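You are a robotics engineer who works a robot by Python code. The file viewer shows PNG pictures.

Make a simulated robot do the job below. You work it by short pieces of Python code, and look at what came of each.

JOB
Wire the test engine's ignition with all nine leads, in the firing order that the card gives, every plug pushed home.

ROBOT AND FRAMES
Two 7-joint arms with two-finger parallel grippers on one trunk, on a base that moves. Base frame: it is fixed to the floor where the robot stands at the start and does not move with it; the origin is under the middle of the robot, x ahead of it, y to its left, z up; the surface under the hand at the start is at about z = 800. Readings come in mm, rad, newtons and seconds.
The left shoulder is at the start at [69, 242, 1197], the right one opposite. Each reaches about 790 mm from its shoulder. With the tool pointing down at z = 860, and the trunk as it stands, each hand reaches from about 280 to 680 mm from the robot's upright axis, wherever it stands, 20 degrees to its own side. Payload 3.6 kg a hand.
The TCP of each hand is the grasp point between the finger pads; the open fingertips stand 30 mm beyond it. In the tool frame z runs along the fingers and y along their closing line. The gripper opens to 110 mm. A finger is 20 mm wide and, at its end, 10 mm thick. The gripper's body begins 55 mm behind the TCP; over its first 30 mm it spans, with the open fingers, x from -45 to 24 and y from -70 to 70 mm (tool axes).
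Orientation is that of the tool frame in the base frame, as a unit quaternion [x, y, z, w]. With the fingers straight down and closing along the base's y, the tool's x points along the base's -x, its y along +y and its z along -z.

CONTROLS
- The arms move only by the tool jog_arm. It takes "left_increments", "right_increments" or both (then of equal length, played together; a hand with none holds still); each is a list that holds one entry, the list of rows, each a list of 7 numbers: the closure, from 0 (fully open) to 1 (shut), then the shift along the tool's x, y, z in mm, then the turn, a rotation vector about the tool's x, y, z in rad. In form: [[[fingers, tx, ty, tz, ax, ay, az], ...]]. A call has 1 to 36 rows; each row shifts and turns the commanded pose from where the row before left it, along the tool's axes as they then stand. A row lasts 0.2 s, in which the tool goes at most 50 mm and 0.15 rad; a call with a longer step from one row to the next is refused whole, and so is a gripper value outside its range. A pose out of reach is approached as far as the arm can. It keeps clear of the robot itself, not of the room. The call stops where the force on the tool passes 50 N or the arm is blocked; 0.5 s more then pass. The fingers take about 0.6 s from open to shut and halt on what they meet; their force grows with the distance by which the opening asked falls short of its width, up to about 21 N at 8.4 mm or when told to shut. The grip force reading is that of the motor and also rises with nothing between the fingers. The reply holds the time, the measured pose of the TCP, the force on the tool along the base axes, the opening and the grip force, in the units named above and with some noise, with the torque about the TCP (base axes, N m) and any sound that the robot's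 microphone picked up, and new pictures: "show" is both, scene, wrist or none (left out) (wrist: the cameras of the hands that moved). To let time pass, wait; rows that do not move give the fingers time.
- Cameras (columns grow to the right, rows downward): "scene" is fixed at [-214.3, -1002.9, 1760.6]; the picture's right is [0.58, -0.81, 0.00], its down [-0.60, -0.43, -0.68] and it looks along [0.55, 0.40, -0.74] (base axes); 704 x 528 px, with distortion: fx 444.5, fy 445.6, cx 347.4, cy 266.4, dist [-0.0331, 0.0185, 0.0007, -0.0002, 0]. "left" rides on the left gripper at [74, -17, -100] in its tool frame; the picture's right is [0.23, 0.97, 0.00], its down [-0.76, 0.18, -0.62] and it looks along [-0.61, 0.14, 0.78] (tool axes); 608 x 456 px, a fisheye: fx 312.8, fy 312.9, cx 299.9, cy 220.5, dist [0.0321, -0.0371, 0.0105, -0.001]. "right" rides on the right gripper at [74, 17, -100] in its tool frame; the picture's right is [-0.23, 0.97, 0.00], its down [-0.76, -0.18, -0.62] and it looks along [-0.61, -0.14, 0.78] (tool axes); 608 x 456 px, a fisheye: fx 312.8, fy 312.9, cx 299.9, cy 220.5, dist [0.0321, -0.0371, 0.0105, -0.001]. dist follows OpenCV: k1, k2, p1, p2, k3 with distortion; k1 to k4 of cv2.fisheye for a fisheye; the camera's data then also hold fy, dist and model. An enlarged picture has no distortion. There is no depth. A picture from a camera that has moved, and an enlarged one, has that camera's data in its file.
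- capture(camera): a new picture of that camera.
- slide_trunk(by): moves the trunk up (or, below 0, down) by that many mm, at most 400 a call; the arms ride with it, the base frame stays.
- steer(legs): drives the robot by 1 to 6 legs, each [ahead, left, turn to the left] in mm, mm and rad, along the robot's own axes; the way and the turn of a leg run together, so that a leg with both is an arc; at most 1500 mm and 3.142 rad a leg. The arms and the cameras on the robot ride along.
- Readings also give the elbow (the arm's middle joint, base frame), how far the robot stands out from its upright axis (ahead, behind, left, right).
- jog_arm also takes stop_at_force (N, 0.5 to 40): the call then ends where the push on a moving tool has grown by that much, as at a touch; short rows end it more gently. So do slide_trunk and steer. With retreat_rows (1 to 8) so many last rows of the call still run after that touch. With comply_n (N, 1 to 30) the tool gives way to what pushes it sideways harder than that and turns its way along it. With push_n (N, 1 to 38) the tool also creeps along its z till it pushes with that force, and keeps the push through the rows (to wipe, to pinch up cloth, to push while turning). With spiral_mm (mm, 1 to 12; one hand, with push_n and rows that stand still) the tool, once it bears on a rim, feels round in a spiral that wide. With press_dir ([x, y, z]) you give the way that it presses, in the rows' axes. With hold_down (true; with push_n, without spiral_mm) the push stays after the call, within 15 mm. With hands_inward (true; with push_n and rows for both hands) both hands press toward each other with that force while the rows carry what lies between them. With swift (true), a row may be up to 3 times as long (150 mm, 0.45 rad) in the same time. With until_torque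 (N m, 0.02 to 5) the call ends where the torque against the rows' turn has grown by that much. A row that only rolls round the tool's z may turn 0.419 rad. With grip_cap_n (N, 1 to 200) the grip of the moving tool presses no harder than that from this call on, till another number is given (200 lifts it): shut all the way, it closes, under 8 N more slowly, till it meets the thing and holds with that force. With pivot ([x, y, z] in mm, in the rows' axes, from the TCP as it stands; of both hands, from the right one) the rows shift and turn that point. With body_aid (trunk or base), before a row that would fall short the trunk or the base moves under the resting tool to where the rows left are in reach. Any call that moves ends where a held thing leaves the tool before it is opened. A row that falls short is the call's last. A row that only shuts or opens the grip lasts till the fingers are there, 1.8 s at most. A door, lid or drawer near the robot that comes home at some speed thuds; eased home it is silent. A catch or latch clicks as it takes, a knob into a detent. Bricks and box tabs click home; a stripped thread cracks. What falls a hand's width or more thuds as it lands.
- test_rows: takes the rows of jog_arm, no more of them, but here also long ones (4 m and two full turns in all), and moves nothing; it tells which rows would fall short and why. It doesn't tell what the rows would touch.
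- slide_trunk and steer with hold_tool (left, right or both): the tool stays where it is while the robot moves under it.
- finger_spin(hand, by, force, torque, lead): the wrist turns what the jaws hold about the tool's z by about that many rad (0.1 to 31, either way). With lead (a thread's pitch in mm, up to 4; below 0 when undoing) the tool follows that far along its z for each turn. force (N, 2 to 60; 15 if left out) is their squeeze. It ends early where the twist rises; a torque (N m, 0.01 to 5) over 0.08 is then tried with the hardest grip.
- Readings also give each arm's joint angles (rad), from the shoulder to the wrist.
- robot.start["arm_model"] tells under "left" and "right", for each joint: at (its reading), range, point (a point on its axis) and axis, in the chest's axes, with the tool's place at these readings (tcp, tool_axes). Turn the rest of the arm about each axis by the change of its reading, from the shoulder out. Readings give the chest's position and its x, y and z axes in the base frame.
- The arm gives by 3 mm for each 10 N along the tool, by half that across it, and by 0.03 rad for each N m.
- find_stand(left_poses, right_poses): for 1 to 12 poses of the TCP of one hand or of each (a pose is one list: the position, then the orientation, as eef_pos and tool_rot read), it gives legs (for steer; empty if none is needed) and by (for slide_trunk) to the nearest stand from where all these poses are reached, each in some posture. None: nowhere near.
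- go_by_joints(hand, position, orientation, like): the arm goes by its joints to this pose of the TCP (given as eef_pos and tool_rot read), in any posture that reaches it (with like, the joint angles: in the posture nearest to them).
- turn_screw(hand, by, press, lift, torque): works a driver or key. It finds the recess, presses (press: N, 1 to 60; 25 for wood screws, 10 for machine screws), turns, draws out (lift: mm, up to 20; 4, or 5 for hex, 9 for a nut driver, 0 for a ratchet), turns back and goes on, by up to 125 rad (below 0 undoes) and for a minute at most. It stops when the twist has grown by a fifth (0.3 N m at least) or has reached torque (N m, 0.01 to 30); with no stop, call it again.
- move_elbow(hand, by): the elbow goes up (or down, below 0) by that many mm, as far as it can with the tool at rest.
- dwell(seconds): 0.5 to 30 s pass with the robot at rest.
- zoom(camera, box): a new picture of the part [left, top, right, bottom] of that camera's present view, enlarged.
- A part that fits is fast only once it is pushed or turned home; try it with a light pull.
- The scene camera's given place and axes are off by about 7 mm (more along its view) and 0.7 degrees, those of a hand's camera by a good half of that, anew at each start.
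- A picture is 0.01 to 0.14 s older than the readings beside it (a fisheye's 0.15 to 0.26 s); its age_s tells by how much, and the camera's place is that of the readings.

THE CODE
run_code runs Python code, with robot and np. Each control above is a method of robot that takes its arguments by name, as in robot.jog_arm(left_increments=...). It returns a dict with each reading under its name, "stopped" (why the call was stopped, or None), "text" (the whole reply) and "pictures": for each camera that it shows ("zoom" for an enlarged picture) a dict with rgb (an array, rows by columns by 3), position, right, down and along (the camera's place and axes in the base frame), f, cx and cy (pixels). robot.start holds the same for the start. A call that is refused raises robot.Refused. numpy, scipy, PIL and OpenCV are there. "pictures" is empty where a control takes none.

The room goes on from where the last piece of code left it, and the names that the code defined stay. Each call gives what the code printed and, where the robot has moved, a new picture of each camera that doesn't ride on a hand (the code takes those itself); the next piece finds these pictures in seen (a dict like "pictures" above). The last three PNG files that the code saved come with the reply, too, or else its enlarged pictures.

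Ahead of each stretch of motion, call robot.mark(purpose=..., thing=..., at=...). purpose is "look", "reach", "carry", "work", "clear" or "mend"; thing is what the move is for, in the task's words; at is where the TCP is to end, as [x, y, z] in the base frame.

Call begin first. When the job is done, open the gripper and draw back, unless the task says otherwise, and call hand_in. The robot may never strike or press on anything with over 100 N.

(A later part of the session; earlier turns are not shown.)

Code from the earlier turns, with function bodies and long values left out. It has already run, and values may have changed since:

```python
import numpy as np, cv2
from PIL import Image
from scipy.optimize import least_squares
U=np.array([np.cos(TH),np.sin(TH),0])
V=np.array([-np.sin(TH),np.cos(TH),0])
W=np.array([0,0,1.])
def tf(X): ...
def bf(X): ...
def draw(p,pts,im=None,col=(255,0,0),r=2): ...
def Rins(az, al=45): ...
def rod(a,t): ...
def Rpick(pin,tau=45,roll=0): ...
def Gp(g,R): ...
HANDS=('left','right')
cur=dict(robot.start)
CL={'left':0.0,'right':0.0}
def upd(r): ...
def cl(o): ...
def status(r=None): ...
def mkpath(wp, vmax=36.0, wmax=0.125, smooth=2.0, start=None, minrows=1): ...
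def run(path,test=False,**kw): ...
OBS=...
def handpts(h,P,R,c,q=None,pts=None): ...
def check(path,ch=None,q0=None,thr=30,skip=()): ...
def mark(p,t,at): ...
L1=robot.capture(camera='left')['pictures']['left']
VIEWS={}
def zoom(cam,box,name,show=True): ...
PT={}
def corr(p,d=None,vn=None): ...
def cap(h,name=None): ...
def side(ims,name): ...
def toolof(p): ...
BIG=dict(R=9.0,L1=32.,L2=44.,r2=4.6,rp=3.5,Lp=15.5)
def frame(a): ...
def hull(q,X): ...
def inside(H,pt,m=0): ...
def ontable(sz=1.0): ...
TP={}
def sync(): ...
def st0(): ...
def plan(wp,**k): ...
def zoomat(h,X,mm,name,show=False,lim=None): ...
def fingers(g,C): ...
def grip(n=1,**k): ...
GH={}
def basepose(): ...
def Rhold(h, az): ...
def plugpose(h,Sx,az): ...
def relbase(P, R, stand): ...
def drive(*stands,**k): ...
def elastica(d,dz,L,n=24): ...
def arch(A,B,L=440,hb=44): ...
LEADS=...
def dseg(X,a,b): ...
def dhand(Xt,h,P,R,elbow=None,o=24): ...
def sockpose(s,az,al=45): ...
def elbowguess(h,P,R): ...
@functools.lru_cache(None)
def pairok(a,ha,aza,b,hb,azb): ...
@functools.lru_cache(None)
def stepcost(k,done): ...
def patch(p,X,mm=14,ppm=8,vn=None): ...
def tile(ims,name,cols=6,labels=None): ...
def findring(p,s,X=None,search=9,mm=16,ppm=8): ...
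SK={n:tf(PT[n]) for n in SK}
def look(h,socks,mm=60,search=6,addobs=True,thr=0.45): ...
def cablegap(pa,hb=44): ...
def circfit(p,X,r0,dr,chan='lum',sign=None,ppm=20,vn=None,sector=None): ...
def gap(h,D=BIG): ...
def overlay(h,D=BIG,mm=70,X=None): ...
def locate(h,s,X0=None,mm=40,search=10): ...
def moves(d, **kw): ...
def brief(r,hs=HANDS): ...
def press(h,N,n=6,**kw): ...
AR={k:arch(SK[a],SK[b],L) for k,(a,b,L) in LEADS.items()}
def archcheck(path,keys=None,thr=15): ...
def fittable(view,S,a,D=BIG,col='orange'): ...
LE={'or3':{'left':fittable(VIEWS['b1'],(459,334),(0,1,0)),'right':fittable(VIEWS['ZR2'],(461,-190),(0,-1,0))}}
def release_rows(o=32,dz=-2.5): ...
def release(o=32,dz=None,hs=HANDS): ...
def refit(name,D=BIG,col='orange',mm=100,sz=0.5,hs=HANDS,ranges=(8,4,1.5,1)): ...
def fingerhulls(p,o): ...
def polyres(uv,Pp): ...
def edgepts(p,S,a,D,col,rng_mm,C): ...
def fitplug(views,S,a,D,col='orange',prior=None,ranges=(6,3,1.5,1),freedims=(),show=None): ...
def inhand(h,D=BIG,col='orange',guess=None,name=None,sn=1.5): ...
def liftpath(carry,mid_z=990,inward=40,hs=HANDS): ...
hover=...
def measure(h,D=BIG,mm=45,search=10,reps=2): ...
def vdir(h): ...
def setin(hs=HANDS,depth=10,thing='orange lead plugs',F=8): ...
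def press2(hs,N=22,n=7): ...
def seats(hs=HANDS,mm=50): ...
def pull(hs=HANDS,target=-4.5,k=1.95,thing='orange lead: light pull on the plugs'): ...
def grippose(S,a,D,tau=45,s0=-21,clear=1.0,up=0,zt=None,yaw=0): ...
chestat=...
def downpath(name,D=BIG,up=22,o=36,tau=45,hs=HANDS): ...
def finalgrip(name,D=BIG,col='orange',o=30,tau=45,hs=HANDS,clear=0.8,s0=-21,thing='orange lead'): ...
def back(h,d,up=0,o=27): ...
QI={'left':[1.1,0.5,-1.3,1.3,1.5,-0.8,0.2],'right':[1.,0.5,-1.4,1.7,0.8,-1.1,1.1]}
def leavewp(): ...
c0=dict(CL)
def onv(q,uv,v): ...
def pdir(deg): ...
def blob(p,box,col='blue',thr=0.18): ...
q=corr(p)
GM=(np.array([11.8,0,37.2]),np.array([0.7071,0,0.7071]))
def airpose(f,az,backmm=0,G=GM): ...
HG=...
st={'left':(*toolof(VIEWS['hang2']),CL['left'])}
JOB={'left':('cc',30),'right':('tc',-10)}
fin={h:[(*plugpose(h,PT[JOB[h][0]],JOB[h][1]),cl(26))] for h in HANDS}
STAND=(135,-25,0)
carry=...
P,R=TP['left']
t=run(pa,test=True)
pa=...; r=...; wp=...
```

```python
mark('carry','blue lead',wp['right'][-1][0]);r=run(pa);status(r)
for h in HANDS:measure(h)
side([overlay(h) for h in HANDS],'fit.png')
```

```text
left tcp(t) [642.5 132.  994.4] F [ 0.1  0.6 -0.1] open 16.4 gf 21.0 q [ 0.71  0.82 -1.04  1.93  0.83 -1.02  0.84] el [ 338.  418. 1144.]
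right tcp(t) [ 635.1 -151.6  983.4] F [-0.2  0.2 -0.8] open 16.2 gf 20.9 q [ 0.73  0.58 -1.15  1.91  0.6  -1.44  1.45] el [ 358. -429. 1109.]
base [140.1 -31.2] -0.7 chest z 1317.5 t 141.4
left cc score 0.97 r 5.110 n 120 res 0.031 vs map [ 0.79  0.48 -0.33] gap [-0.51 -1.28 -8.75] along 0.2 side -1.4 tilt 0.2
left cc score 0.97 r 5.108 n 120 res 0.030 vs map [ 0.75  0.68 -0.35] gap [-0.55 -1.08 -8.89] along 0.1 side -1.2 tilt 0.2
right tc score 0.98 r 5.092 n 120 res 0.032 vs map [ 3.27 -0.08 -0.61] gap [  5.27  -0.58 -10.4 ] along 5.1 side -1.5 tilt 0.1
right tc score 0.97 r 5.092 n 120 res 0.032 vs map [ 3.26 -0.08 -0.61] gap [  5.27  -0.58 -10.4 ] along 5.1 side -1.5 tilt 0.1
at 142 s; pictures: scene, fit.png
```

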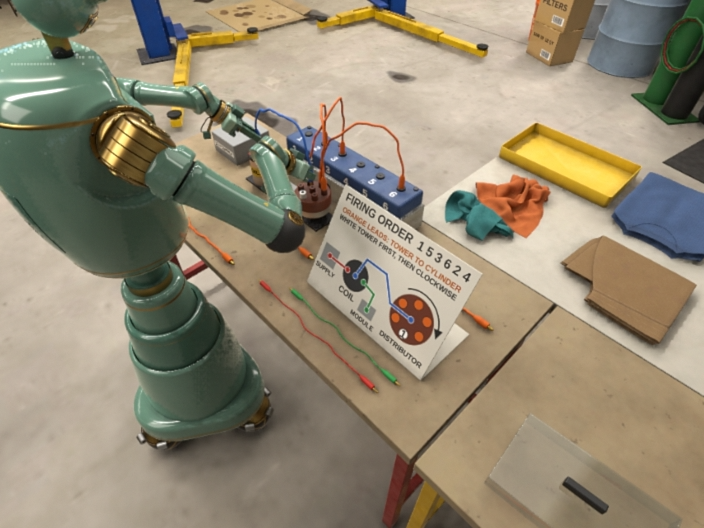

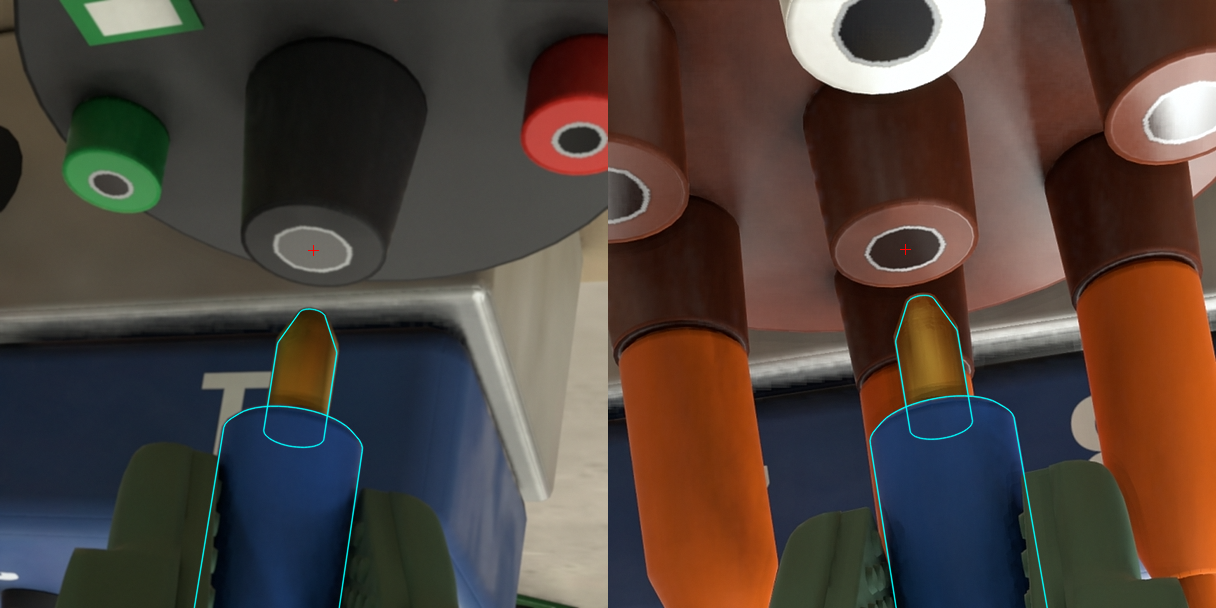

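```python
BIAS={'left':0.5,'right':0.9}
def pull(hs=HANDS,target=-5,k=None,thing='orange lead: light pull on the plugs'):
    sync();mark('work',thing,TP[hs[-1]][0]+1*W);z0={h:cur[h+'_eef_pos'][2] for h in hs};F={h:cur[h+'_wrist_force'][2] for h in hs}
    k=k or {h:1.58 if JOB[h][0][0]=='c' and JOB[h][0][1].isdigit() else 2.05 for h in hs}
    d={h:(F[h]-target)/k[h] for h in hs}
    r=moves({h:[d[h]*f*W for f in(0.4,0.3,0.2,0.1,0,0)] for h in hs});brief(r,hs)
    F2={h:cur[h+'_wrist_force'][2] for h in hs};print({h:round((F[h]-F2[h])/d[h],2) for h in hs})
    low=[h for h in hs if F2[h]>-2.5 and cur[h+'_eef_pos'][2]-z0[h]<3.5]
    if low:
        r=moves({h:[(F2[h]-target)/2.0/2*W]*2+[0*W]*2 for h in low});brief(r,hs)
    print('rise',{h:round(cur[h+'_eef_pos'][2]-z0[h],1) for h in hs});return r
r=setin(thing='blue lead plugs')
if not r['stopped']:
    r=press2(HANDS)
    if r['text'].count('snap')==2:r=pull(thing='blue lead: light pull on the plugs')
seats()
```

```text
stopped: stopped in row 5 (right hand): the force on the tool changed by as much as was asked; the commanded pose now lies on the row's line, as far along as the tool got
  left tcp [639.9 130.1 983.8] F [ 1.3 -0.3  0.6] meanF None M [0.01, -0.07, 0.01] open 16.4
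  right tcp [ 640.1 -153.2  973.4] F [-1.8  0.9  1. ] meanF None M [0.06, 0.05, 0.04] open 16.2
  > left joints allow a turn about the tool's z of: [5.061, -2.967]
  > right joints allow a turn about the tool's z of: [2.443, -5.585]
  > stopped in row 5 (right hand): the force on the tool changed by as much as was asked; the commanded pose now lies on the row's line, as far along as the tool got
   left along force 1.2 side 0.4
   right along force -1.6 side 1.2
at 143 s; pictures: scene, seat.png
```

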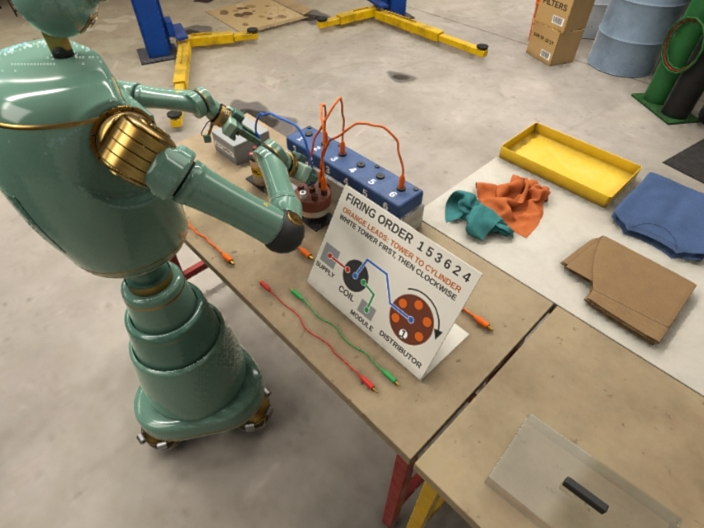

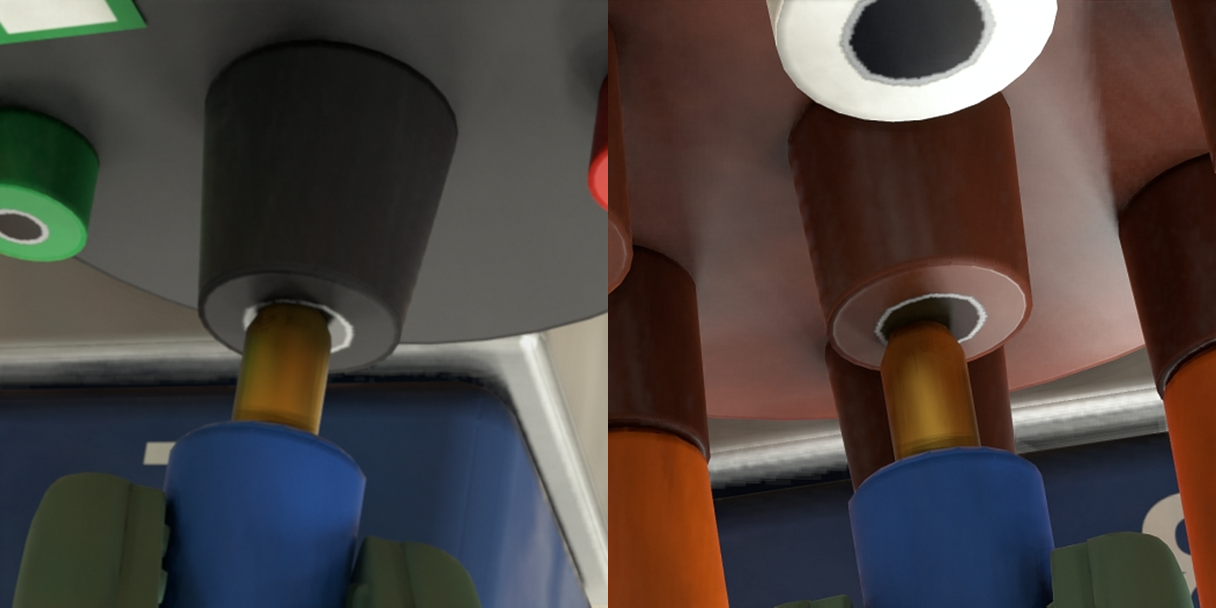

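```python
def imright(h):
    v=np.array(cap(h)['right']);d=vdir(h);v=v*[1,1,0];v-=d*(v@d);return v/np.linalg.norm(v)
mark('mend','blue lead plugs',TP['right'][0]-15*W)
d={'left':1.0*vdir('left')+0.9*imright('left'),'right':-2.3*vdir('right')+0.9*imright('right')}
r=moves({h:[d[h],0*W,-3*W,-3*W,-3*W] for h in HANDS},stop_at_force=8);brief(r)
if not r['stopped']:
    mark('work','blue lead plugs',TP['right'][0]-15*W)
    r=press2(HANDS)
    if r['text'].count('snap')==2:r=pull(thing='blue lead: light pull on the plugs')
seats()
```

```text
stopped: None
  left tcp [641.2 130.  976.5] F [0.8 0.1 3.7] meanF None M [-0.02, -0.09, 0.01] open 16.4
  right tcp [ 638.  -152.   965.8] F [0.3 1.5 2.7] meanF None M [0.05, -0.14, 0.04] open 16.2
  > left joints allow a turn about the tool's z of: [5.236, -2.967]
  > right joints allow a turn about the tool's z of: [2.443, -5.585]
stopped: None
  left tcp [641.6 130.3 968.8] F [ 0.8  1.4 22.3] meanF [ 1.3  1.1 14.6] M [-0.05, -0.19, 0.01] open 16.4
  right tcp [ 636.4 -151.9  958.5] F [ 0.2  2.4 21.4] meanF [ 0.   2.2 12.7] M [0.02, -0.39, 0.07] open 16.2
  > left joints allow a turn about the tool's z of: [5.236, -3.142]
  > right joints allow a turn about the tool's z of: [2.443, -5.585]
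  > heard: snap, snap
stopped: None
  left tcp [641.2 131.  968.4] F [ 0.9  0.2 -7.3] meanF [ 0.6 -0.3 -6.6] M [0.12, 0.05, 0.0] open 16.4
  right tcp [ 637.8 -153.5  959.6] F [-0.1  2.9 -3.5] meanF [-1.   2.5 -3.5] M [0.09, 0.02, 0.05] open 16.2
  > left joints allow a turn about the tool's z of: [5.236, -2.967]
  > right joints allow a turn about the tool's z of: [2.443, -5.585]
{'left': 2.22, 'right': 1.93}
rise {'left': -0.4, 'right': 1.1}
at 148 s; pictures: scene, seat.png
```

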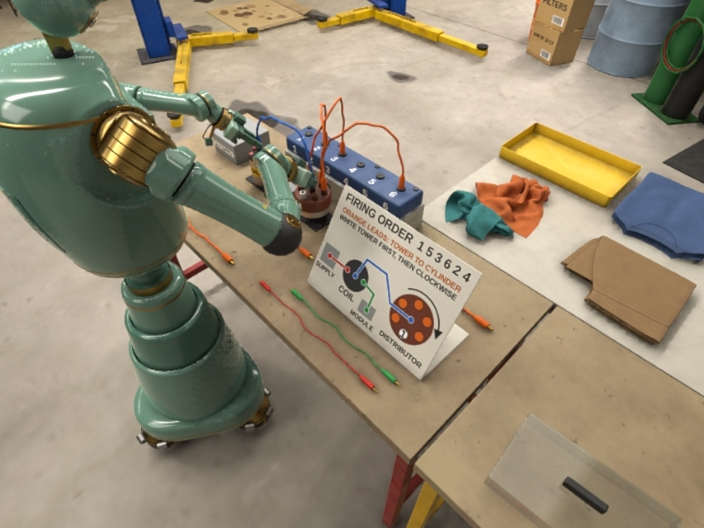

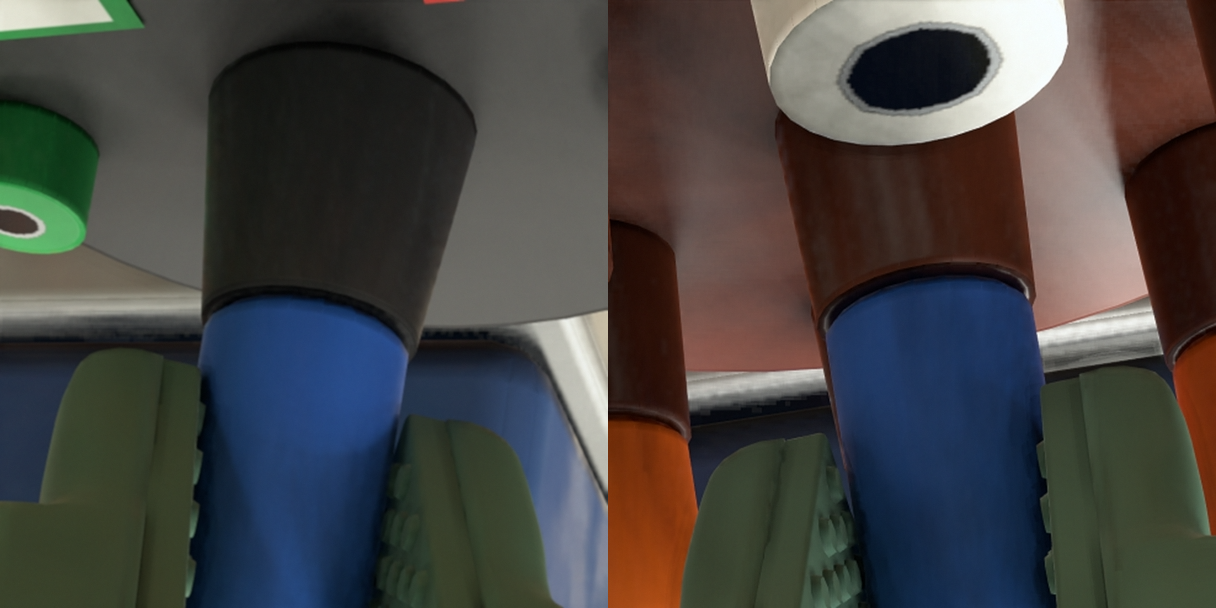

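```python
DONE=['6','3','2','B']
z=VIEWS['sc'];im=np.asarray(z['rgb']).astype(np.uint8).copy()
for k in DONE[:3]:im=draw(corr(z),bf(AR[k][0][:25]),im,(0,255,255),1.5)
im=draw(corr(z),bf([[606,-352,1068]]),im,(255,0,0),2)
Image.fromarray(im).save('ov.png')
LE['or4']={'left':fittable(VIEWS['l1'],(518,243),(0,1,0)),'right':fittable(VIEWS['ZR2'],(519,-278),(0,-1,0))}
YAW={'left':0,'right':0}
def leavewp():
    wp={}
    for h in HANDS:
        f=LE['or4'][h]
        wp[h]=[back(h,45),back(h,105,10,32),(*grippose(f['S']-15*U,f['a'],BIG,tau=10,up=190),cl(38)),(*grippose(f['S'],f['a'],BIG,up=80),cl(36)),(*grippose(f['S'],f['a'],BIG,up=22),cl(36))]
    return wp
sync();c0=dict(CL);CL.update(left=cl(26),right=cl(26));pa=plan(leavewp(),vmax=[20,36,38,36,22]);CL.update(c0)
q=check(pa,thr=60);archcheck({h:pa[h][4:] for h in HANDS},thr=40);run(pa,test=True);print(q)
```

```text
Traceback (most recent call last):
  File "code83", line 7, in <module>
    LE['or4']={'left':fittable(VIEWS['l1'],(518,243),(0,1,0)),'right':fittable(VIEWS['ZR2'],(519,-278),(0,-1,0))}
                               ~~~~~^^^^^^
KeyError: 'l1'
at 148 s; pictures: ov.png
```

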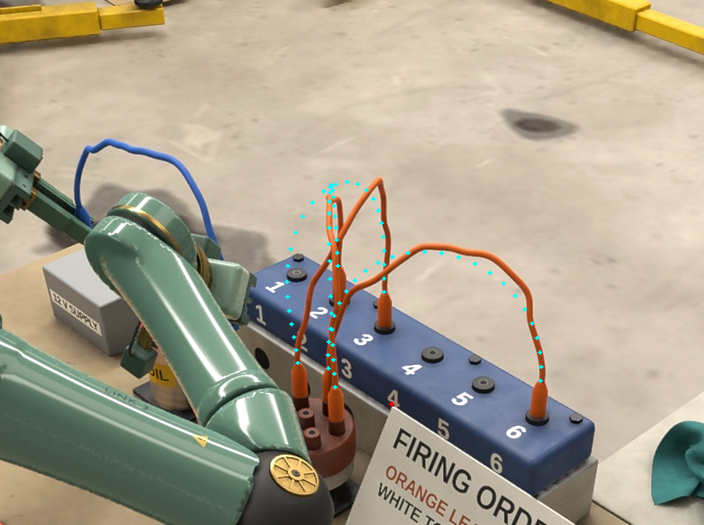

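```python
L1['cam']='left'
LE['or4']={'left':fittable(L1,(518,243),(0,1,0)),'right':fittable(VIEWS['ZR2'],(519,-278),(0,-1,0))}
YAW={'left':0,'right':0}
def leavewp():
    wp={}
    for h in HANDS:
        f=LE['or4'][h]
        wp[h]=[back(h,45,0,26),back(h,105,10,32),(*grippose(f['S']-10*U,f['a'],BIG,tau=15,up=180),cl(40)),(*grippose(f['S'],f['a'],BIG,tau=40,up=100),cl(40))]
    return wp
sync();c0=dict(CL);CL.update(left=cl(26),right=cl(26));pa=plan(leavewp(),vmax=[20,36,38,36]);CL.update(c0)
q=check(pa,thr=60);archcheck({h:pa[h][4:] for h in HANDS},thr=40);run(pa,test=True);print(q)
```

```text
[519.59 236.82 808.87] [-0.02  1.    0.  ] 113 0.1
[ 523.86 -282.14  808.82] [-0. -1.  0.] 146 0.48
check 24 {('left', 'finger', 'coil'): (5.6, 0), ('right', 'finger', 'dist'): (9.1, 0), 'hands': (93.5, 24), ('left', 'body', 'coil'): (25.3, 24), ('right', 'body', 'dist'): (32.0, 24)}
arches {('left', 'B'): (33.7, 0, [656.0, 120.0, 995.0]), ('right', 'B'): (35.5, 0, [657.0, -143.0, 996.0])}
24 rows: every row is in reach
{'left': array([ 1.17,  0.52, -1.77,  1.72,  1.9 , -2.47,  0.76]), 'right': array([ 1.14,  0.44, -1.74,  1.67,  1.92, -2.53,  0.76])}
at 148 s; pictures: scene
```

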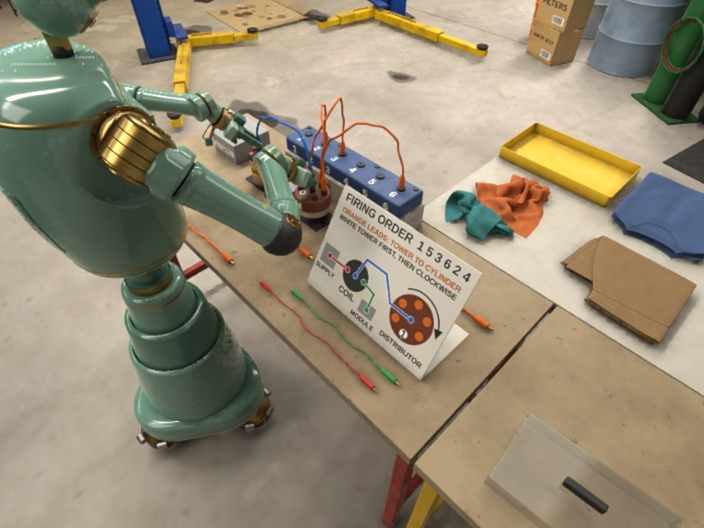

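```python
YAW={'left':0,'right':10}
def leavewp():
    wp={}
    for h in HANDS:
        f=LE['or4'][h]
        wp[h]=[back(h,45,0,26),back(h,105,10,32),(*grippose(f['S']-10*U,f['a'],BIG,tau=15,up=180,yaw=YAW[h]),cl(40)),(*grippose(f['S'],f['a'],BIG,tau=40,up=90,yaw=YAW[h]),cl(38))]
    return wp
mark('clear','blue lead',back('right',105)[0]);r=release(26);brief(r)
sync();pa=plan(leavewp(),vmax=[20,36,38,36]);check(pa,thr=40)
mark('reach','orange lead',pa['right'][-1][0]);r=run(pa);status(r)
side(refit('or4'),'fit.png')
wp={h:[(*grippose(LE['or4'][h]['S'],LE['or4'][h]['a'],BIG,up=22,yaw=YAW[h]),cl(36))] for h in HANDS}
pa=plan(wp,vmax=24);check(pa);run(pa,test=True)
```

```text
stopped: None
  left tcp [640.4 128.7 968.4] F [-0.1 -0.5  0.1] meanF None M [-0.01, -0.01, 0.01] open 25.3
  right tcp [ 639.9 -154.2  958.9] F [-0.   0.6  0.6] meanF None M [-0.01, 0.01, 0.0] open 26.3
  > left joints allow a turn about the tool's z of: [5.236, -2.967]
  > right joints allow a turn about the tool's z of: [2.443, -5.585]
check 25 {('left', 'finger', 'coil'): (5.0, 0), ('right', 'finger', 'dist'): (8.8, 0), 'hands': (96.7, 25), ('left', 'body', 'coil'): (23.8, 25), ('right', 'body', 'dist'): (34.8, 25)}
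left tcp(t) [521.9 203.4 920.7] F [-0.1  0.1 -0.5] open 37.8 gf 0.1 q [ 1.15  0.5  -1.78  1.68  1.86 -2.44  0.73] el [ 438.  330. 1180.]
right tcp(t) [ 521.5 -248.2  921.3] F [-0.5  0.9  0.4] open 38.6 gf 0.1 q [ 1.1   0.46 -1.76  1.73  1.74 -2.48  0.61] el [ 425. -389. 1167.]
base [140.1 -31.2] -0.7 chest z 1319.9 t 154.1
left plug [523.   243.3  808.75] [-0.  1.  0.] 147 0.1 change [ 3.41  6.48 -0.12]
right plug [ 525.8  -282.86  809.38] [ 0. -1. -0.] 147 0.33 change [ 1.94 -0.72  0.56]
check 5 {('left', 'body', 'coil'): (20.5, 2), 'hands': (75.1, 5), ('right', 'body', 'dist'): (21.5, 5), ('left', 'finger', 'table'): (23.0, 5), ('right', 'finger', 'table'): (23.0, 5)}
5 rows: every row is in reach
at 154 s; pictures: scene, fit.png
```

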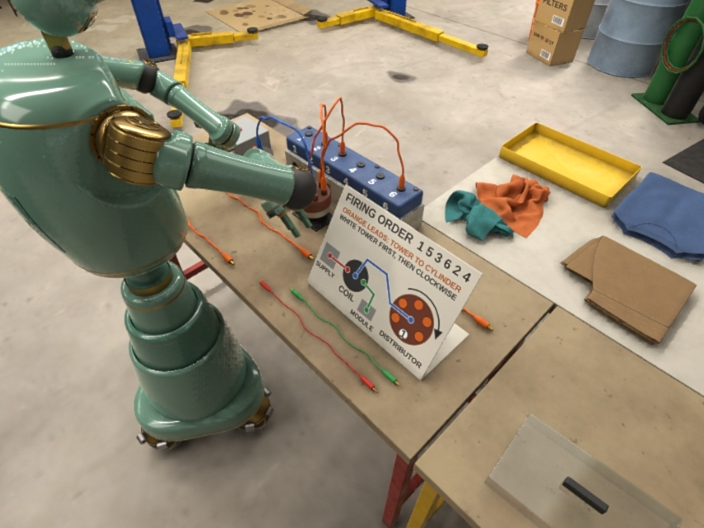

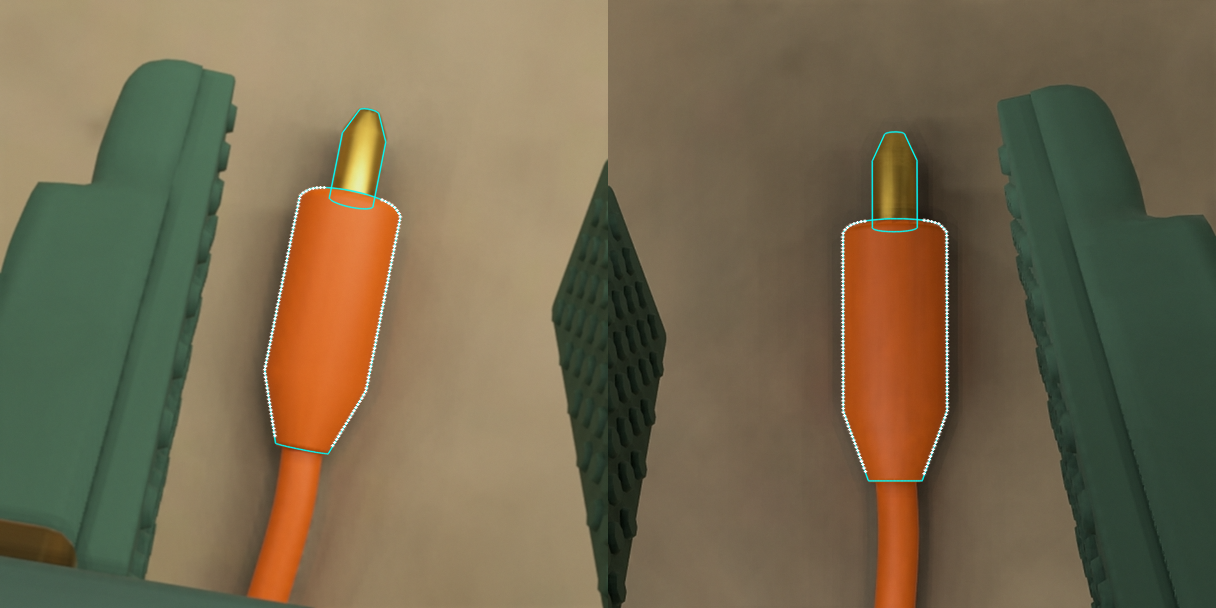

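```python
mark('reach','orange lead',pa['right'][-1][0]);r=run(pa);brief(r)
if not r['stopped']:r=finalgrip('or4',o=31)
```

```text
stopped: None
  left tcp [524.4 207.2 851.2] F [ 0.5 -0.4  0.3] meanF None M [0.0, -0.03, -0.03] open 35.9
  right tcp [ 523.8 -247.6  851.1] F [ 0.5 -0.8  0.8] meanF None M [0.0, 0.0, 0.01] open 36.1
  > left joints allow a turn about the tool's z of: [3.491, -2.443]
  > right joints allow a turn about the tool's z of: [3.491, -3.316]
left plug [521.98 241.77 810.08] [-0.  1. -0.] 146 0.08 change [-1.03 -1.52  1.33]
right plug [ 524.86 -281.2   807.8 ] [ 0. -1.  0.] 148 0.21 change [-0.94  1.66 -1.59]
left step [  0.77  -1.3  -21.68]
right step [ -0.61   0.78 -21.43]
stopped: None
  left tcp [522.9 205.  829.8] F [0.5 0.3 0.9] meanF None M [0.02, 0.0, 0.02] open 31.0
  right tcp [ 525.6 -246.5  829.2] F [-0.1  0.4  0.3] meanF None M [-0.01, 0.02, -0.02] open 31.8
  > left joints allow a turn about the tool's z of: [3.491, -2.443]
  > right joints allow a turn about the tool's z of: [3.491, -3.316]
stopped: None
  left tcp [523.1 205.  829.7] F [-0.1 -0.3  1.6] meanF [-0.1  0.1  1.2] M [0.03, 0.0, 0.0] open 16.4
  right tcp [ 523.6 -247.6  831.2] F [-0.5  0.9  0.2] meanF [0.1 0.3 0.5] M [0.01, 0.01, 0.02] open 16.4
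  > left joints allow a turn about the tool's z of: [3.491, -2.443]
  > right joints allow a turn about the tool's z of: [3.491, -3.316]
left in hand: shoulder [10.93 -0.43 39.43] angle 44.9 -0.6 tip [22.29 -0.59 50.84] 85 0.28
right in hand: shoulder [11.36  0.28 40.8 ] angle 45.1 0.3 tip [22.75  0.36 52.17] 82 0.36
at 158 s; pictures: scene, down.png, fit.png
```

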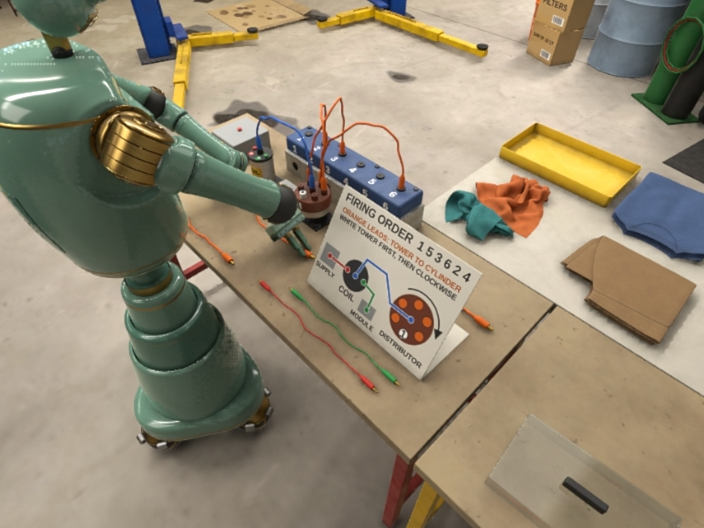

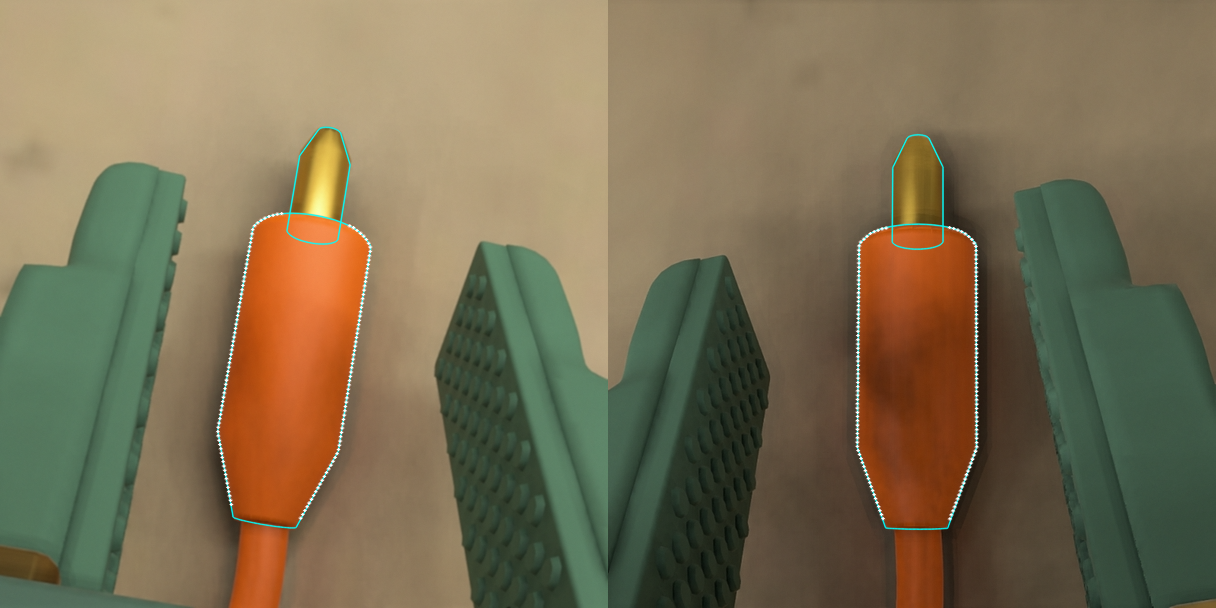

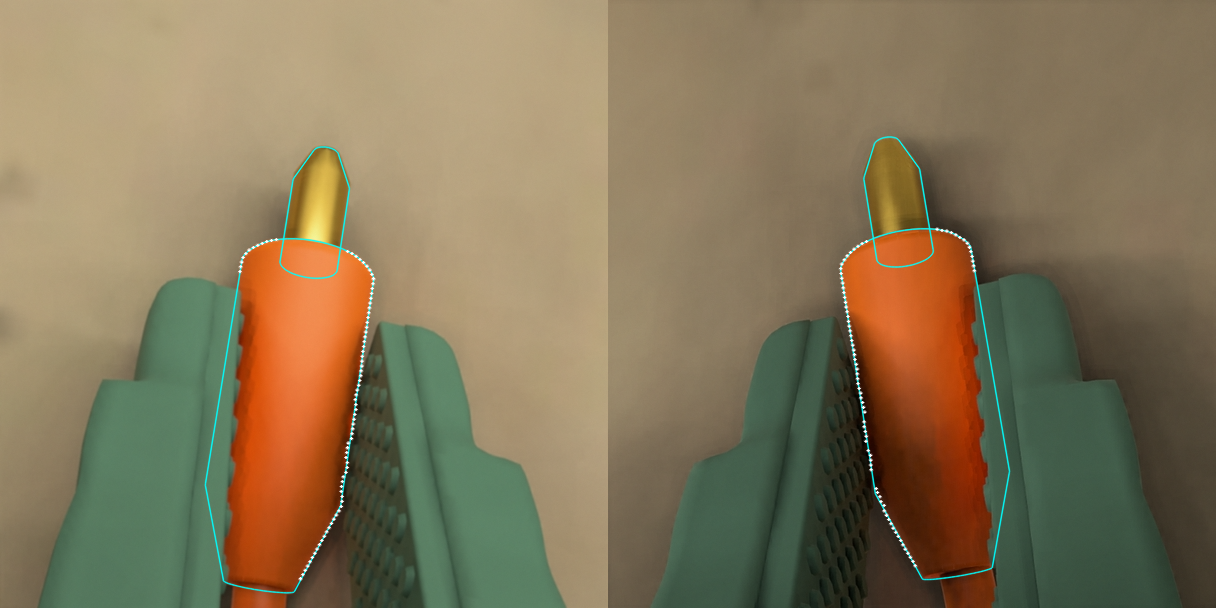

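```python
AR={k:arch(SK[a],SK[b],L) for k,(a,b,L) in LEADS.items()}
def dense(k):
    C,r_,w_=AR[k];A=C[:25];A=np.vstack([A,0.5*(A[1:]+A[:-1])]);return np.vstack([A,C[25:]]),np.r_[np.full(49,3.5),r_[25:]],np.r_[w_[:25],w_[:24],w_[25:]]
CARDP=np.array([[453+153*s,-352,800+268*s] for s in np.linspace(0.4,1,14)]+[[606,v,1068] for v in np.arange(-365,-640,-14)],float)
def elbow_at(h,P,R,stand,phi=82):
    s=1 if h=='left' else -1;S=np.array([stand[0]+40,stand[1]+242*s,1319.]);Wc=tf(P-190*R[:,2]);d=Wc-S;L=min(np.linalg.norm(d),600);n=d/np.linalg.norm(d)
    a=(313.3**2-289.5**2+L*L)/(2*L);rr=np.sqrt(313.3**2-a*a);e1=-W-n*(-W@n);e1/=np.linalg.norm(e1);e2=np.cross(n,e1);e2*=np.sign(e2[1]*s)
    return S+a*n+rr*(e1*np.cos(np.radians(phi))+e2*np.sin(np.radians(phi)))
def wpose(h,x):
    R=Rhold(h,x[3]);R=rod(R[:,1],np.radians(x[4]))@R;return bf(x[:3])-R@GH[h][0],R
def evalpose(h,x,stand,keys,phi):
    P,R=wpose(h,x);E=elbow_at(h,P,R,stand,phi);dc=dhand(CARDP,h,P,R,E).min()
    X,rad,kind=handpts(h,P,R,0.8);tip=tf(P+R@(GH[h][0]+16*GH[h][1]));X=np.vstack([X,tip]);rad=np.r_[rad,0]
    do=min((OBS[n](X)-rad).min() for n in('engine','dist'))
    da={k:dhand(DN[k][0],h,P,R,E)-DN[k][1] for k in keys};return dc,do,da,P,R
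DN={k:dense(k) for k in AR}
def optpath(h,x0,stand,keys,phi=95,fix=(0,-1),sub=3,iters=40):
    x0=np.array(x0,float);free=[i for i in range(len(x0)) if i not in[f%len(x0) for f in fix]]
    def un(y):X=x0.copy();X[free]=y.reshape(-1,5);return X
    def f(y):
        X=un(y);r=[]
        for i in range(len(X)-1):
            for s in np.arange(sub)/sub:
                dc,do,da,_,_=evalpose(h,X[i]*(1-s)+X[i+1]*s,stand,keys,phi)
                r+=[1.5*max(0,36-dc),1.5*max(0,12-do)]+[(np.maximum(0,8-da[k])*np.minimum(DN[k][2],8)).max()*0.25 for k in keys]
        r+=list((np.diff(X,2,axis=0)*[.08,.08,.08,.15,.15]).ravel())+list((np.diff(X,axis=0)*[.03,.03,.03,.05,.1]).ravel())
        return np.array(r)
    o=least_squares(f,x0[free].ravel(),diff_step=None,x_scale=5,max_nfev=iters,jac=lambda y:(lambda f0:np.stack([(f(y+e)-f0) for e in np.eye(len(y))*0.7],1)/0.7)(f(y)));X=un(o.x)
    for i in range(len(X)):
        for s in((0,.5) if i<len(X)-1 else (0,)):
            x=X[i]*(1-s)+X[min(i+1,len(X)-1)]*s;dc,do,da,_,_=evalpose(h,x,stand,keys,phi);print(x.round(0),'card %.0f obs %.0f'%(dc,do),{k:round(da[k].min()) for k in keys})
    return X
STAND=(175,-110,0);c4=SK['c4']
for az in(-30,-38,-45):
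    dc,do,da,_,_=evalpose('right',[*c4,az,0],STAND,DONE,95);print(az,round(dc),round(do),{k:round(da[k].min()) for k in DONE})
import time;t0=time.time()
X4=optpath('right',[[590,-240,1060,-15,0],[660,-260,1030,-10,0],[720,-270,990,-15,0],[770,-240,975,-28,0],[c4[0],c4[1],c4[2]+26,-36,0]],STAND,['6','2'],iters=25);print(time.time()-t0)
```

```text
-30 40 -14 {'6': -2, '3': 53, '2': 14, 'B': 61}
-38 39 -14 {'6': 2, '3': 54, '2': 26, 'B': 71}
-45 42 -14 {'6': 0, '3': 56, '2': 38, 'B': 79}
[ 590. -240. 1060.  -15.    0.] card 90 obs 140 {'6': 123, '2': 101}
[ 630. -237. 1042.  -20.    1.] card 48 obs 115 {'6': 86, '2': 64}
[ 670. -233. 1025.  -24.    1.] card 37 obs 96 {'6': 56, '2': 33}
[ 705. -229. 1009.  -29.    1.] card 49 obs 66 {'6': 45, '2': 32}
[ 740. -226.  994.  -33.    0.] card 36 obs 35 {'6': 27, '2': 24}
[ 765. -222.  983.  -37.   -1.] card 41 obs 23 {'6': 12, '2': 18}
[ 791. -218.  972.  -41.   -3.] card 36 obs 12 {'6': 6, '2': 30}
[ 808. -204.  972.  -38.   -2.] card 48 obs 12 {'6': -9, '2': 27}
[ 825. -190.  972.  -36.    0.] card 60 obs 12 {'6': -17, '2': 23}
4.596710920333862
at 158 s; pictures: none, as the robot has not moved
```

```python
JOB={'left':('t6',12),'right':('c4',-37)};STAND=(175,-110,0)
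carry={'left':relbase(*wpose('left',[565,10,1070,40,0]),STAND),'right':relbase(*wpose('right',[612,-238,1052,-20,0]),STAND)}
sync();wp={}
for h,sg in(('left',1),('right',-1)):
    P,R=TP[h];a=R@GH[h][1];a[2]=0;a/=np.linalg.norm(a);g=tf(P+24*R[:,2]);gc=tf(carry[h][0]+24*carry[h][1][:,2]);gm=0.6*g+0.4*gc;gm[0]=510;gm[2]=995
    wp[h]=[(P+45*W-4*a-6*U,R),Gp(gm,Rpick(a,0)),carry[h]]
pa=plan(wp,vmax=[25,38,38]);check(pa,thr=45);archcheck(pa,thr=40);print(cablegap(pa));t=run(pa,test=True)
if 'every row' in t['text']:
    mark('carry','orange lead',plugpose('right',PT['c4'],-37)[0]);r=run(pa);brief(r)
    if not r['stopped']:
        r=drive(STAND);status(r)
        side([inhand(h)['ims'][0] for h in HANDS],'fit.png')
        KL=[[568,-10,1060,35,0],[582,-65,1030,28,0],[605,-135,985,18,0]]
        wp={'left':[wpose('left',x) for x in KL]+[hover('left',10)],'right':[wpose('right',x) for x in X4[1:4]]+[hover('right',10)]}
        pa=plan(wp,vmax=20);q=check(pa,thr=60);archcheck(pa,thr=30);print(cablegap(pa));run(pa,test=True)
        for i in range(0,len(pa['right']),3):
            P,R,_=pa['right'][i];print([round(dhand(CARDP,'right',P,R,elbow_at('right',P,R,STAND,phi)).min()) for phi in(70,80,95)],end='')
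        sync();print([(phi,elbow_at('right',*TP['right'],STAND,phi).round()) for phi in(70,80,95)])
```

```text
check 23 {('left', 'finger', 'table'): (1.0, 0), ('left', 'body', 'table'): (36.3, 0), ('left', 'body', 'coil'): (22.0, 0), ('right', 'finger', 'table'): (2.0, 0), ('right', 'body', 'table'): (37.1, 0), ('right', 'body', 'dist'): (21.7, 0), 'hands': (65.4, 2), ('left', 'IK', ''): (np.float64(-2.575114865652576), 23)}
arches {}
[435, 434, 431, 423, 412, 400, 388, 376, 365, 354, 343, 333, 323, 314, 305, 297, 290, 282, 276, 269, 264, 258, 254, 253]
23 rows: every row is in reach
stopped: None
  left tcp [ 517.7   98.  1106.1] F [-0.1 -0.1 -0.4] meanF None M [-0.02, 0.02, 0.0] open 16.3
  right tcp [ 557.8 -173.  1089.9] F [-0.  -0.4  0. ] meanF None M [-0.01, 0.06, 0.0] open 16.4
  > left joints allow a turn about the tool's z of: [4.887, -2.269]
  > right joints allow a turn about the tool's z of: [2.269, -5.411]
left tcp(t) [ 553.1   26.2 1105.1] F [-0.4  0.3 -0.8] open 16.3 gf 20.9 q [ 0.75  0.98 -0.96  2.5   1.1  -1.4   1.05] el [ 352.  378. 1178.]
right tcp(t) [ 594.9 -245.4 1089.8] F [ 0.1  0.4 -0.5] open 16.4 gf 21.1 q [ 0.73  0.78 -0.97  2.39  0.95 -1.72  1.44] el [ 378. -551. 1140.]
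base [ 177.2 -111.3] -0.2 chest z 1318.8 t 164.8
left in hand: shoulder [10.95 -0.38 39.24] angle 45.1 -0.1 tip [22.34 -0.41 50.62] 63 0.3
right in hand: shoulder [11.15  0.08 41.48] angle 45.2 -0.0 tip [22.57  0.08 52.83] 80 0.24
check 18 {'hands': (75.1, 18), ('right', 'body', 'card'): (34.7, 4), ('right', 'cam', 'card'): (32.7, 9), ('right', 'wrist', 'card'): (33.5, 12), ('right', 'arm', 'card'): (21.3, 13), ('right', 'finger', 'engine'): (35.5, 18), ('left', 'finger', 'dist'): (31.9, 18)}
arches {('left', 'B'): (10.6, 18, [657.0, -148.0, 956.0]), ('left', '2'): (21.9, 18, [676.0, -181.0, 956.0]), ('right', '6'): (-14.7, 18, [755.0, -245.0, 1129.0]), ('right', '2'): (18.9, 10, [693.0, -163.0, 1088.0])}
[256, 255, 252, 249, 247, 243, 237, 232, 229, 224, 217, 211, 206, 202, 197, 191, 189, 188, 188]
18 rows: every row is in reach
[63, 63, 63][36, 36, 36][47, 47, 47][35, 35, 35][29, 33, 38][30, 37, 47][37, 46, 58][(70, array([ 393., -567., 1176.])), (80, array([ 411., -575., 1218.])), (95, array([ 435., -572., 1284.]))]
at 165 s; pictures: scene, fit.png
```

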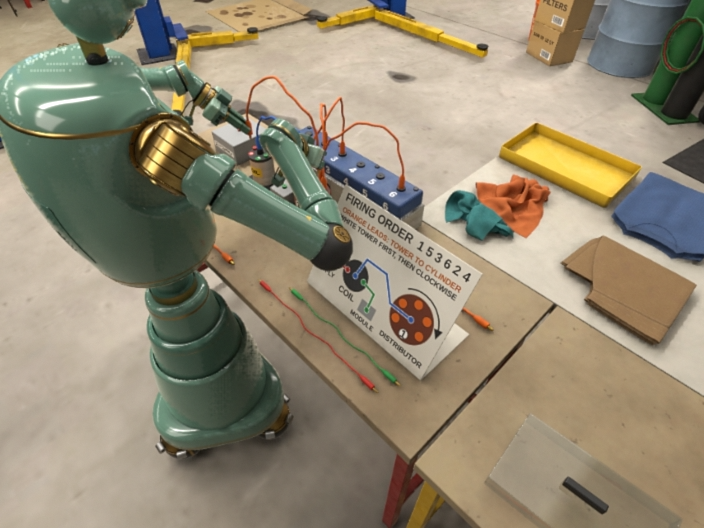

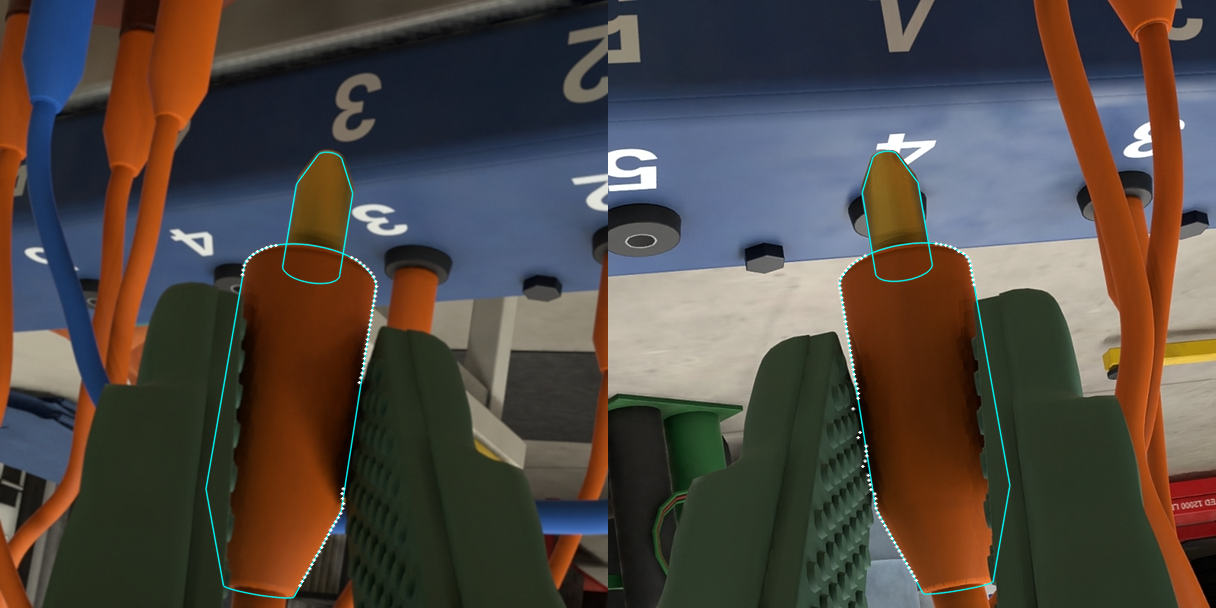

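```python
mark('carry','orange lead',wpose('right',X4[2])[0])
r=upd(robot.move_elbow(hand='right',by=130));status(r)
wp={'left':[wpose('left',x) for x in KL[:2]],'right':[wpose('right',x) for x in X4[1:3]]}
pa=plan(wp,vmax=22);q=check(pa,thr=60);t=run(pa,test=True)
if 'every row' in t['text']:
    r=run(pa);status(r)
    sync();print(dhand(CARDP,'right',*TP['right'],tf(cur['right_elbow'])).min(),[(phi,elbow_at('right',*TP['right'],STAND,phi).round()) for phi in(70,80,95)])
    side([cap('left')['rgb'],cap('right')['rgb']],'both.png');z=zoom('scene',[240,50,440,230],'sc')
```

```text
left tcp(t) [ 553.2   26.2 1105.1] F [ 0.1 -0.1  0.2] open 16.3 gf 20.2 q [ 0.75  0.98 -0.95  2.5   1.1  -1.41  1.05] el [ 355.  378. 1177.]
right tcp(t) [ 595.3 -245.5 1090. ] F [-0.3  0.  -0.8] open 16.4 gf 21.1 q [ 1.44  0.89 -1.75  2.39  0.88 -1.43  1.8 ] el [ 431. -574. 1268.]
base [ 177.2 -111.2] -0.2 chest z 1318.8 t 166.3
check 9 {'hands': (138.1, 9), ('right', 'body', 'card'): (34.7, 3), ('right', 'cam', 'card'): (33.4, 9), ('right', 'wrist', 'card'): (47.2, 9), ('right', 'finger', 'engine'): (58.7, 9), ('right', 'arm', 'card'): (59.9, 9)}
9 rows: every row is in reach
left tcp(t) [ 565.   -56.9 1065.1] F [ 0.9  0.2 -1. ] open 16.3 gf 20.8 q [ 0.7   0.55 -1.11  2.34  0.84 -1.8   1.43] el [ 397.  275. 1103.]
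right tcp(t) [ 723.  -235.9 1029. ] F [-1.8 -0.7 -0.6] open 16.4 gf 21.0 q [ 1.44  0.73 -1.82  1.77  0.91 -0.72  1.09] el [ 460. -535. 1263.]
base [ 177.2 -111.2] -0.2 chest z 1319.3 t 168.6
37.79307505396492 [(70, array([ 423., -531., 1168.])), (80, array([ 437., -539., 1201.])), (95, array([ 458., -539., 1253.]))]
at 169 s; pictures: scene, both.png, sc.png
```

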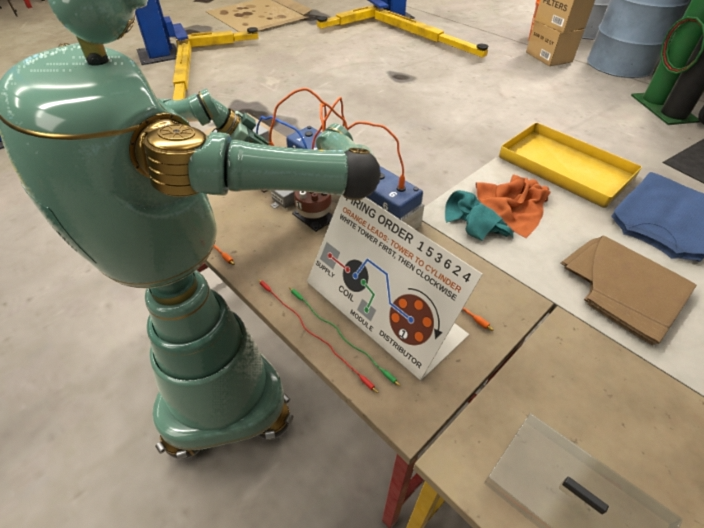

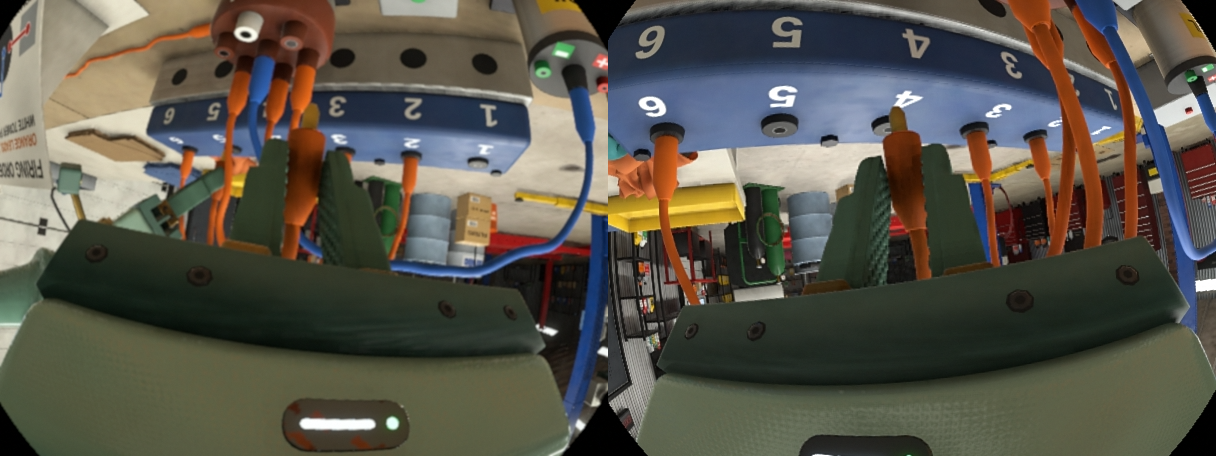

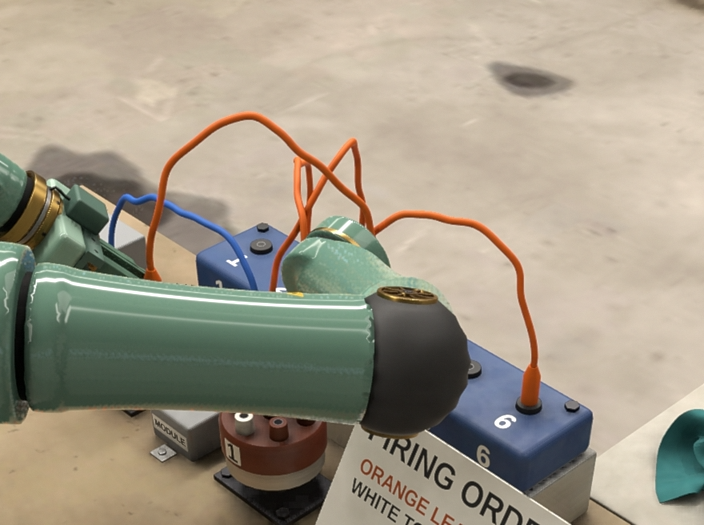

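```python
wp={'left':[wpose('left',KL[2]),hover('left',10)],'right':[wpose('right',X4[3]),hover('right',9)]}
pa=plan(wp,vmax=18);q=check(pa,thr=60);t=run(pa,test=True)
if 'every row' in t['text']:
    mark('carry','orange lead',wp['right'][-1][0]);r=run(pa);status(r)
    sync();print('card',dhand(CARDP,'right',*TP['right'],tf(cur['right_elbow'])).min())
    for h in HANDS:measure(h)
    side([overlay(h) for h in HANDS],'fit.png')
    side([cap('left')['rgb'],cap('right')['rgb']],'both.png');z=zoom('scene',[240,50,440,230],'sc')
```

```text
check 11 {('right', 'finger', 'engine'): (34.5, 11), ('right', 'cam', 'card'): (34.6, 2), ('right', 'wrist', 'card'): (33.1, 5), ('right', 'arm', 'card'): (40.3, 5), 'hands': (75.4, 11), ('left', 'finger', 'dist'): (31.9, 11)}
11 rows: every row is in reach
left tcp(t) [ 620.5 -177.1  982.2] F [-0.1 -0.4 -0.6] open 16.3 gf 21.0 q [ 0.7   0.07 -1.27  1.7   0.47 -1.74  1.64] el [ 410.  127. 1073.]
right tcp(t) [ 807.6 -206.4 1009.3] F [-0.1 -0.2 -0.8] open 16.4 gf 21.4 q [ 1.55  0.42 -2.05  1.26  1.31 -0.35  0.64] el [ 510. -454. 1279.]
base [ 177.2 -111.2] -0.2 chest z 1319.5 t 171.4
card 70.68208237512835
left t6 score 0.88 r 5.070 n 120 res 0.031 vs map [ 0.79  0.4  -1.01] gap [  0.69  -0.86 -10.96] along 0.9 side -0.7 tilt 0.2
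left t6 score 0.90 r 5.069 n 120 res 0.031 vs map [ 0.81  0.4  -1.02] gap [  0.71  -0.86 -10.97] along 0.9 side -0.7 tilt 0.2
right c4 score 0.94 r 5.245 n 120 res 0.028 vs map [2.66 0.87 1.83] gap [ 2.15  2.47 -9.87] along 3.2 side 0.7 tilt 0.1
right c4 score 0.94 r 5.245 n 120 res 0.029 vs map [2.66 0.87 1.83] gap [ 2.14  2.47 -9.87] along 3.2 side 0.7 tilt 0.1
at 171 s; pictures: scene, fit.png, both.png, sc.png
```

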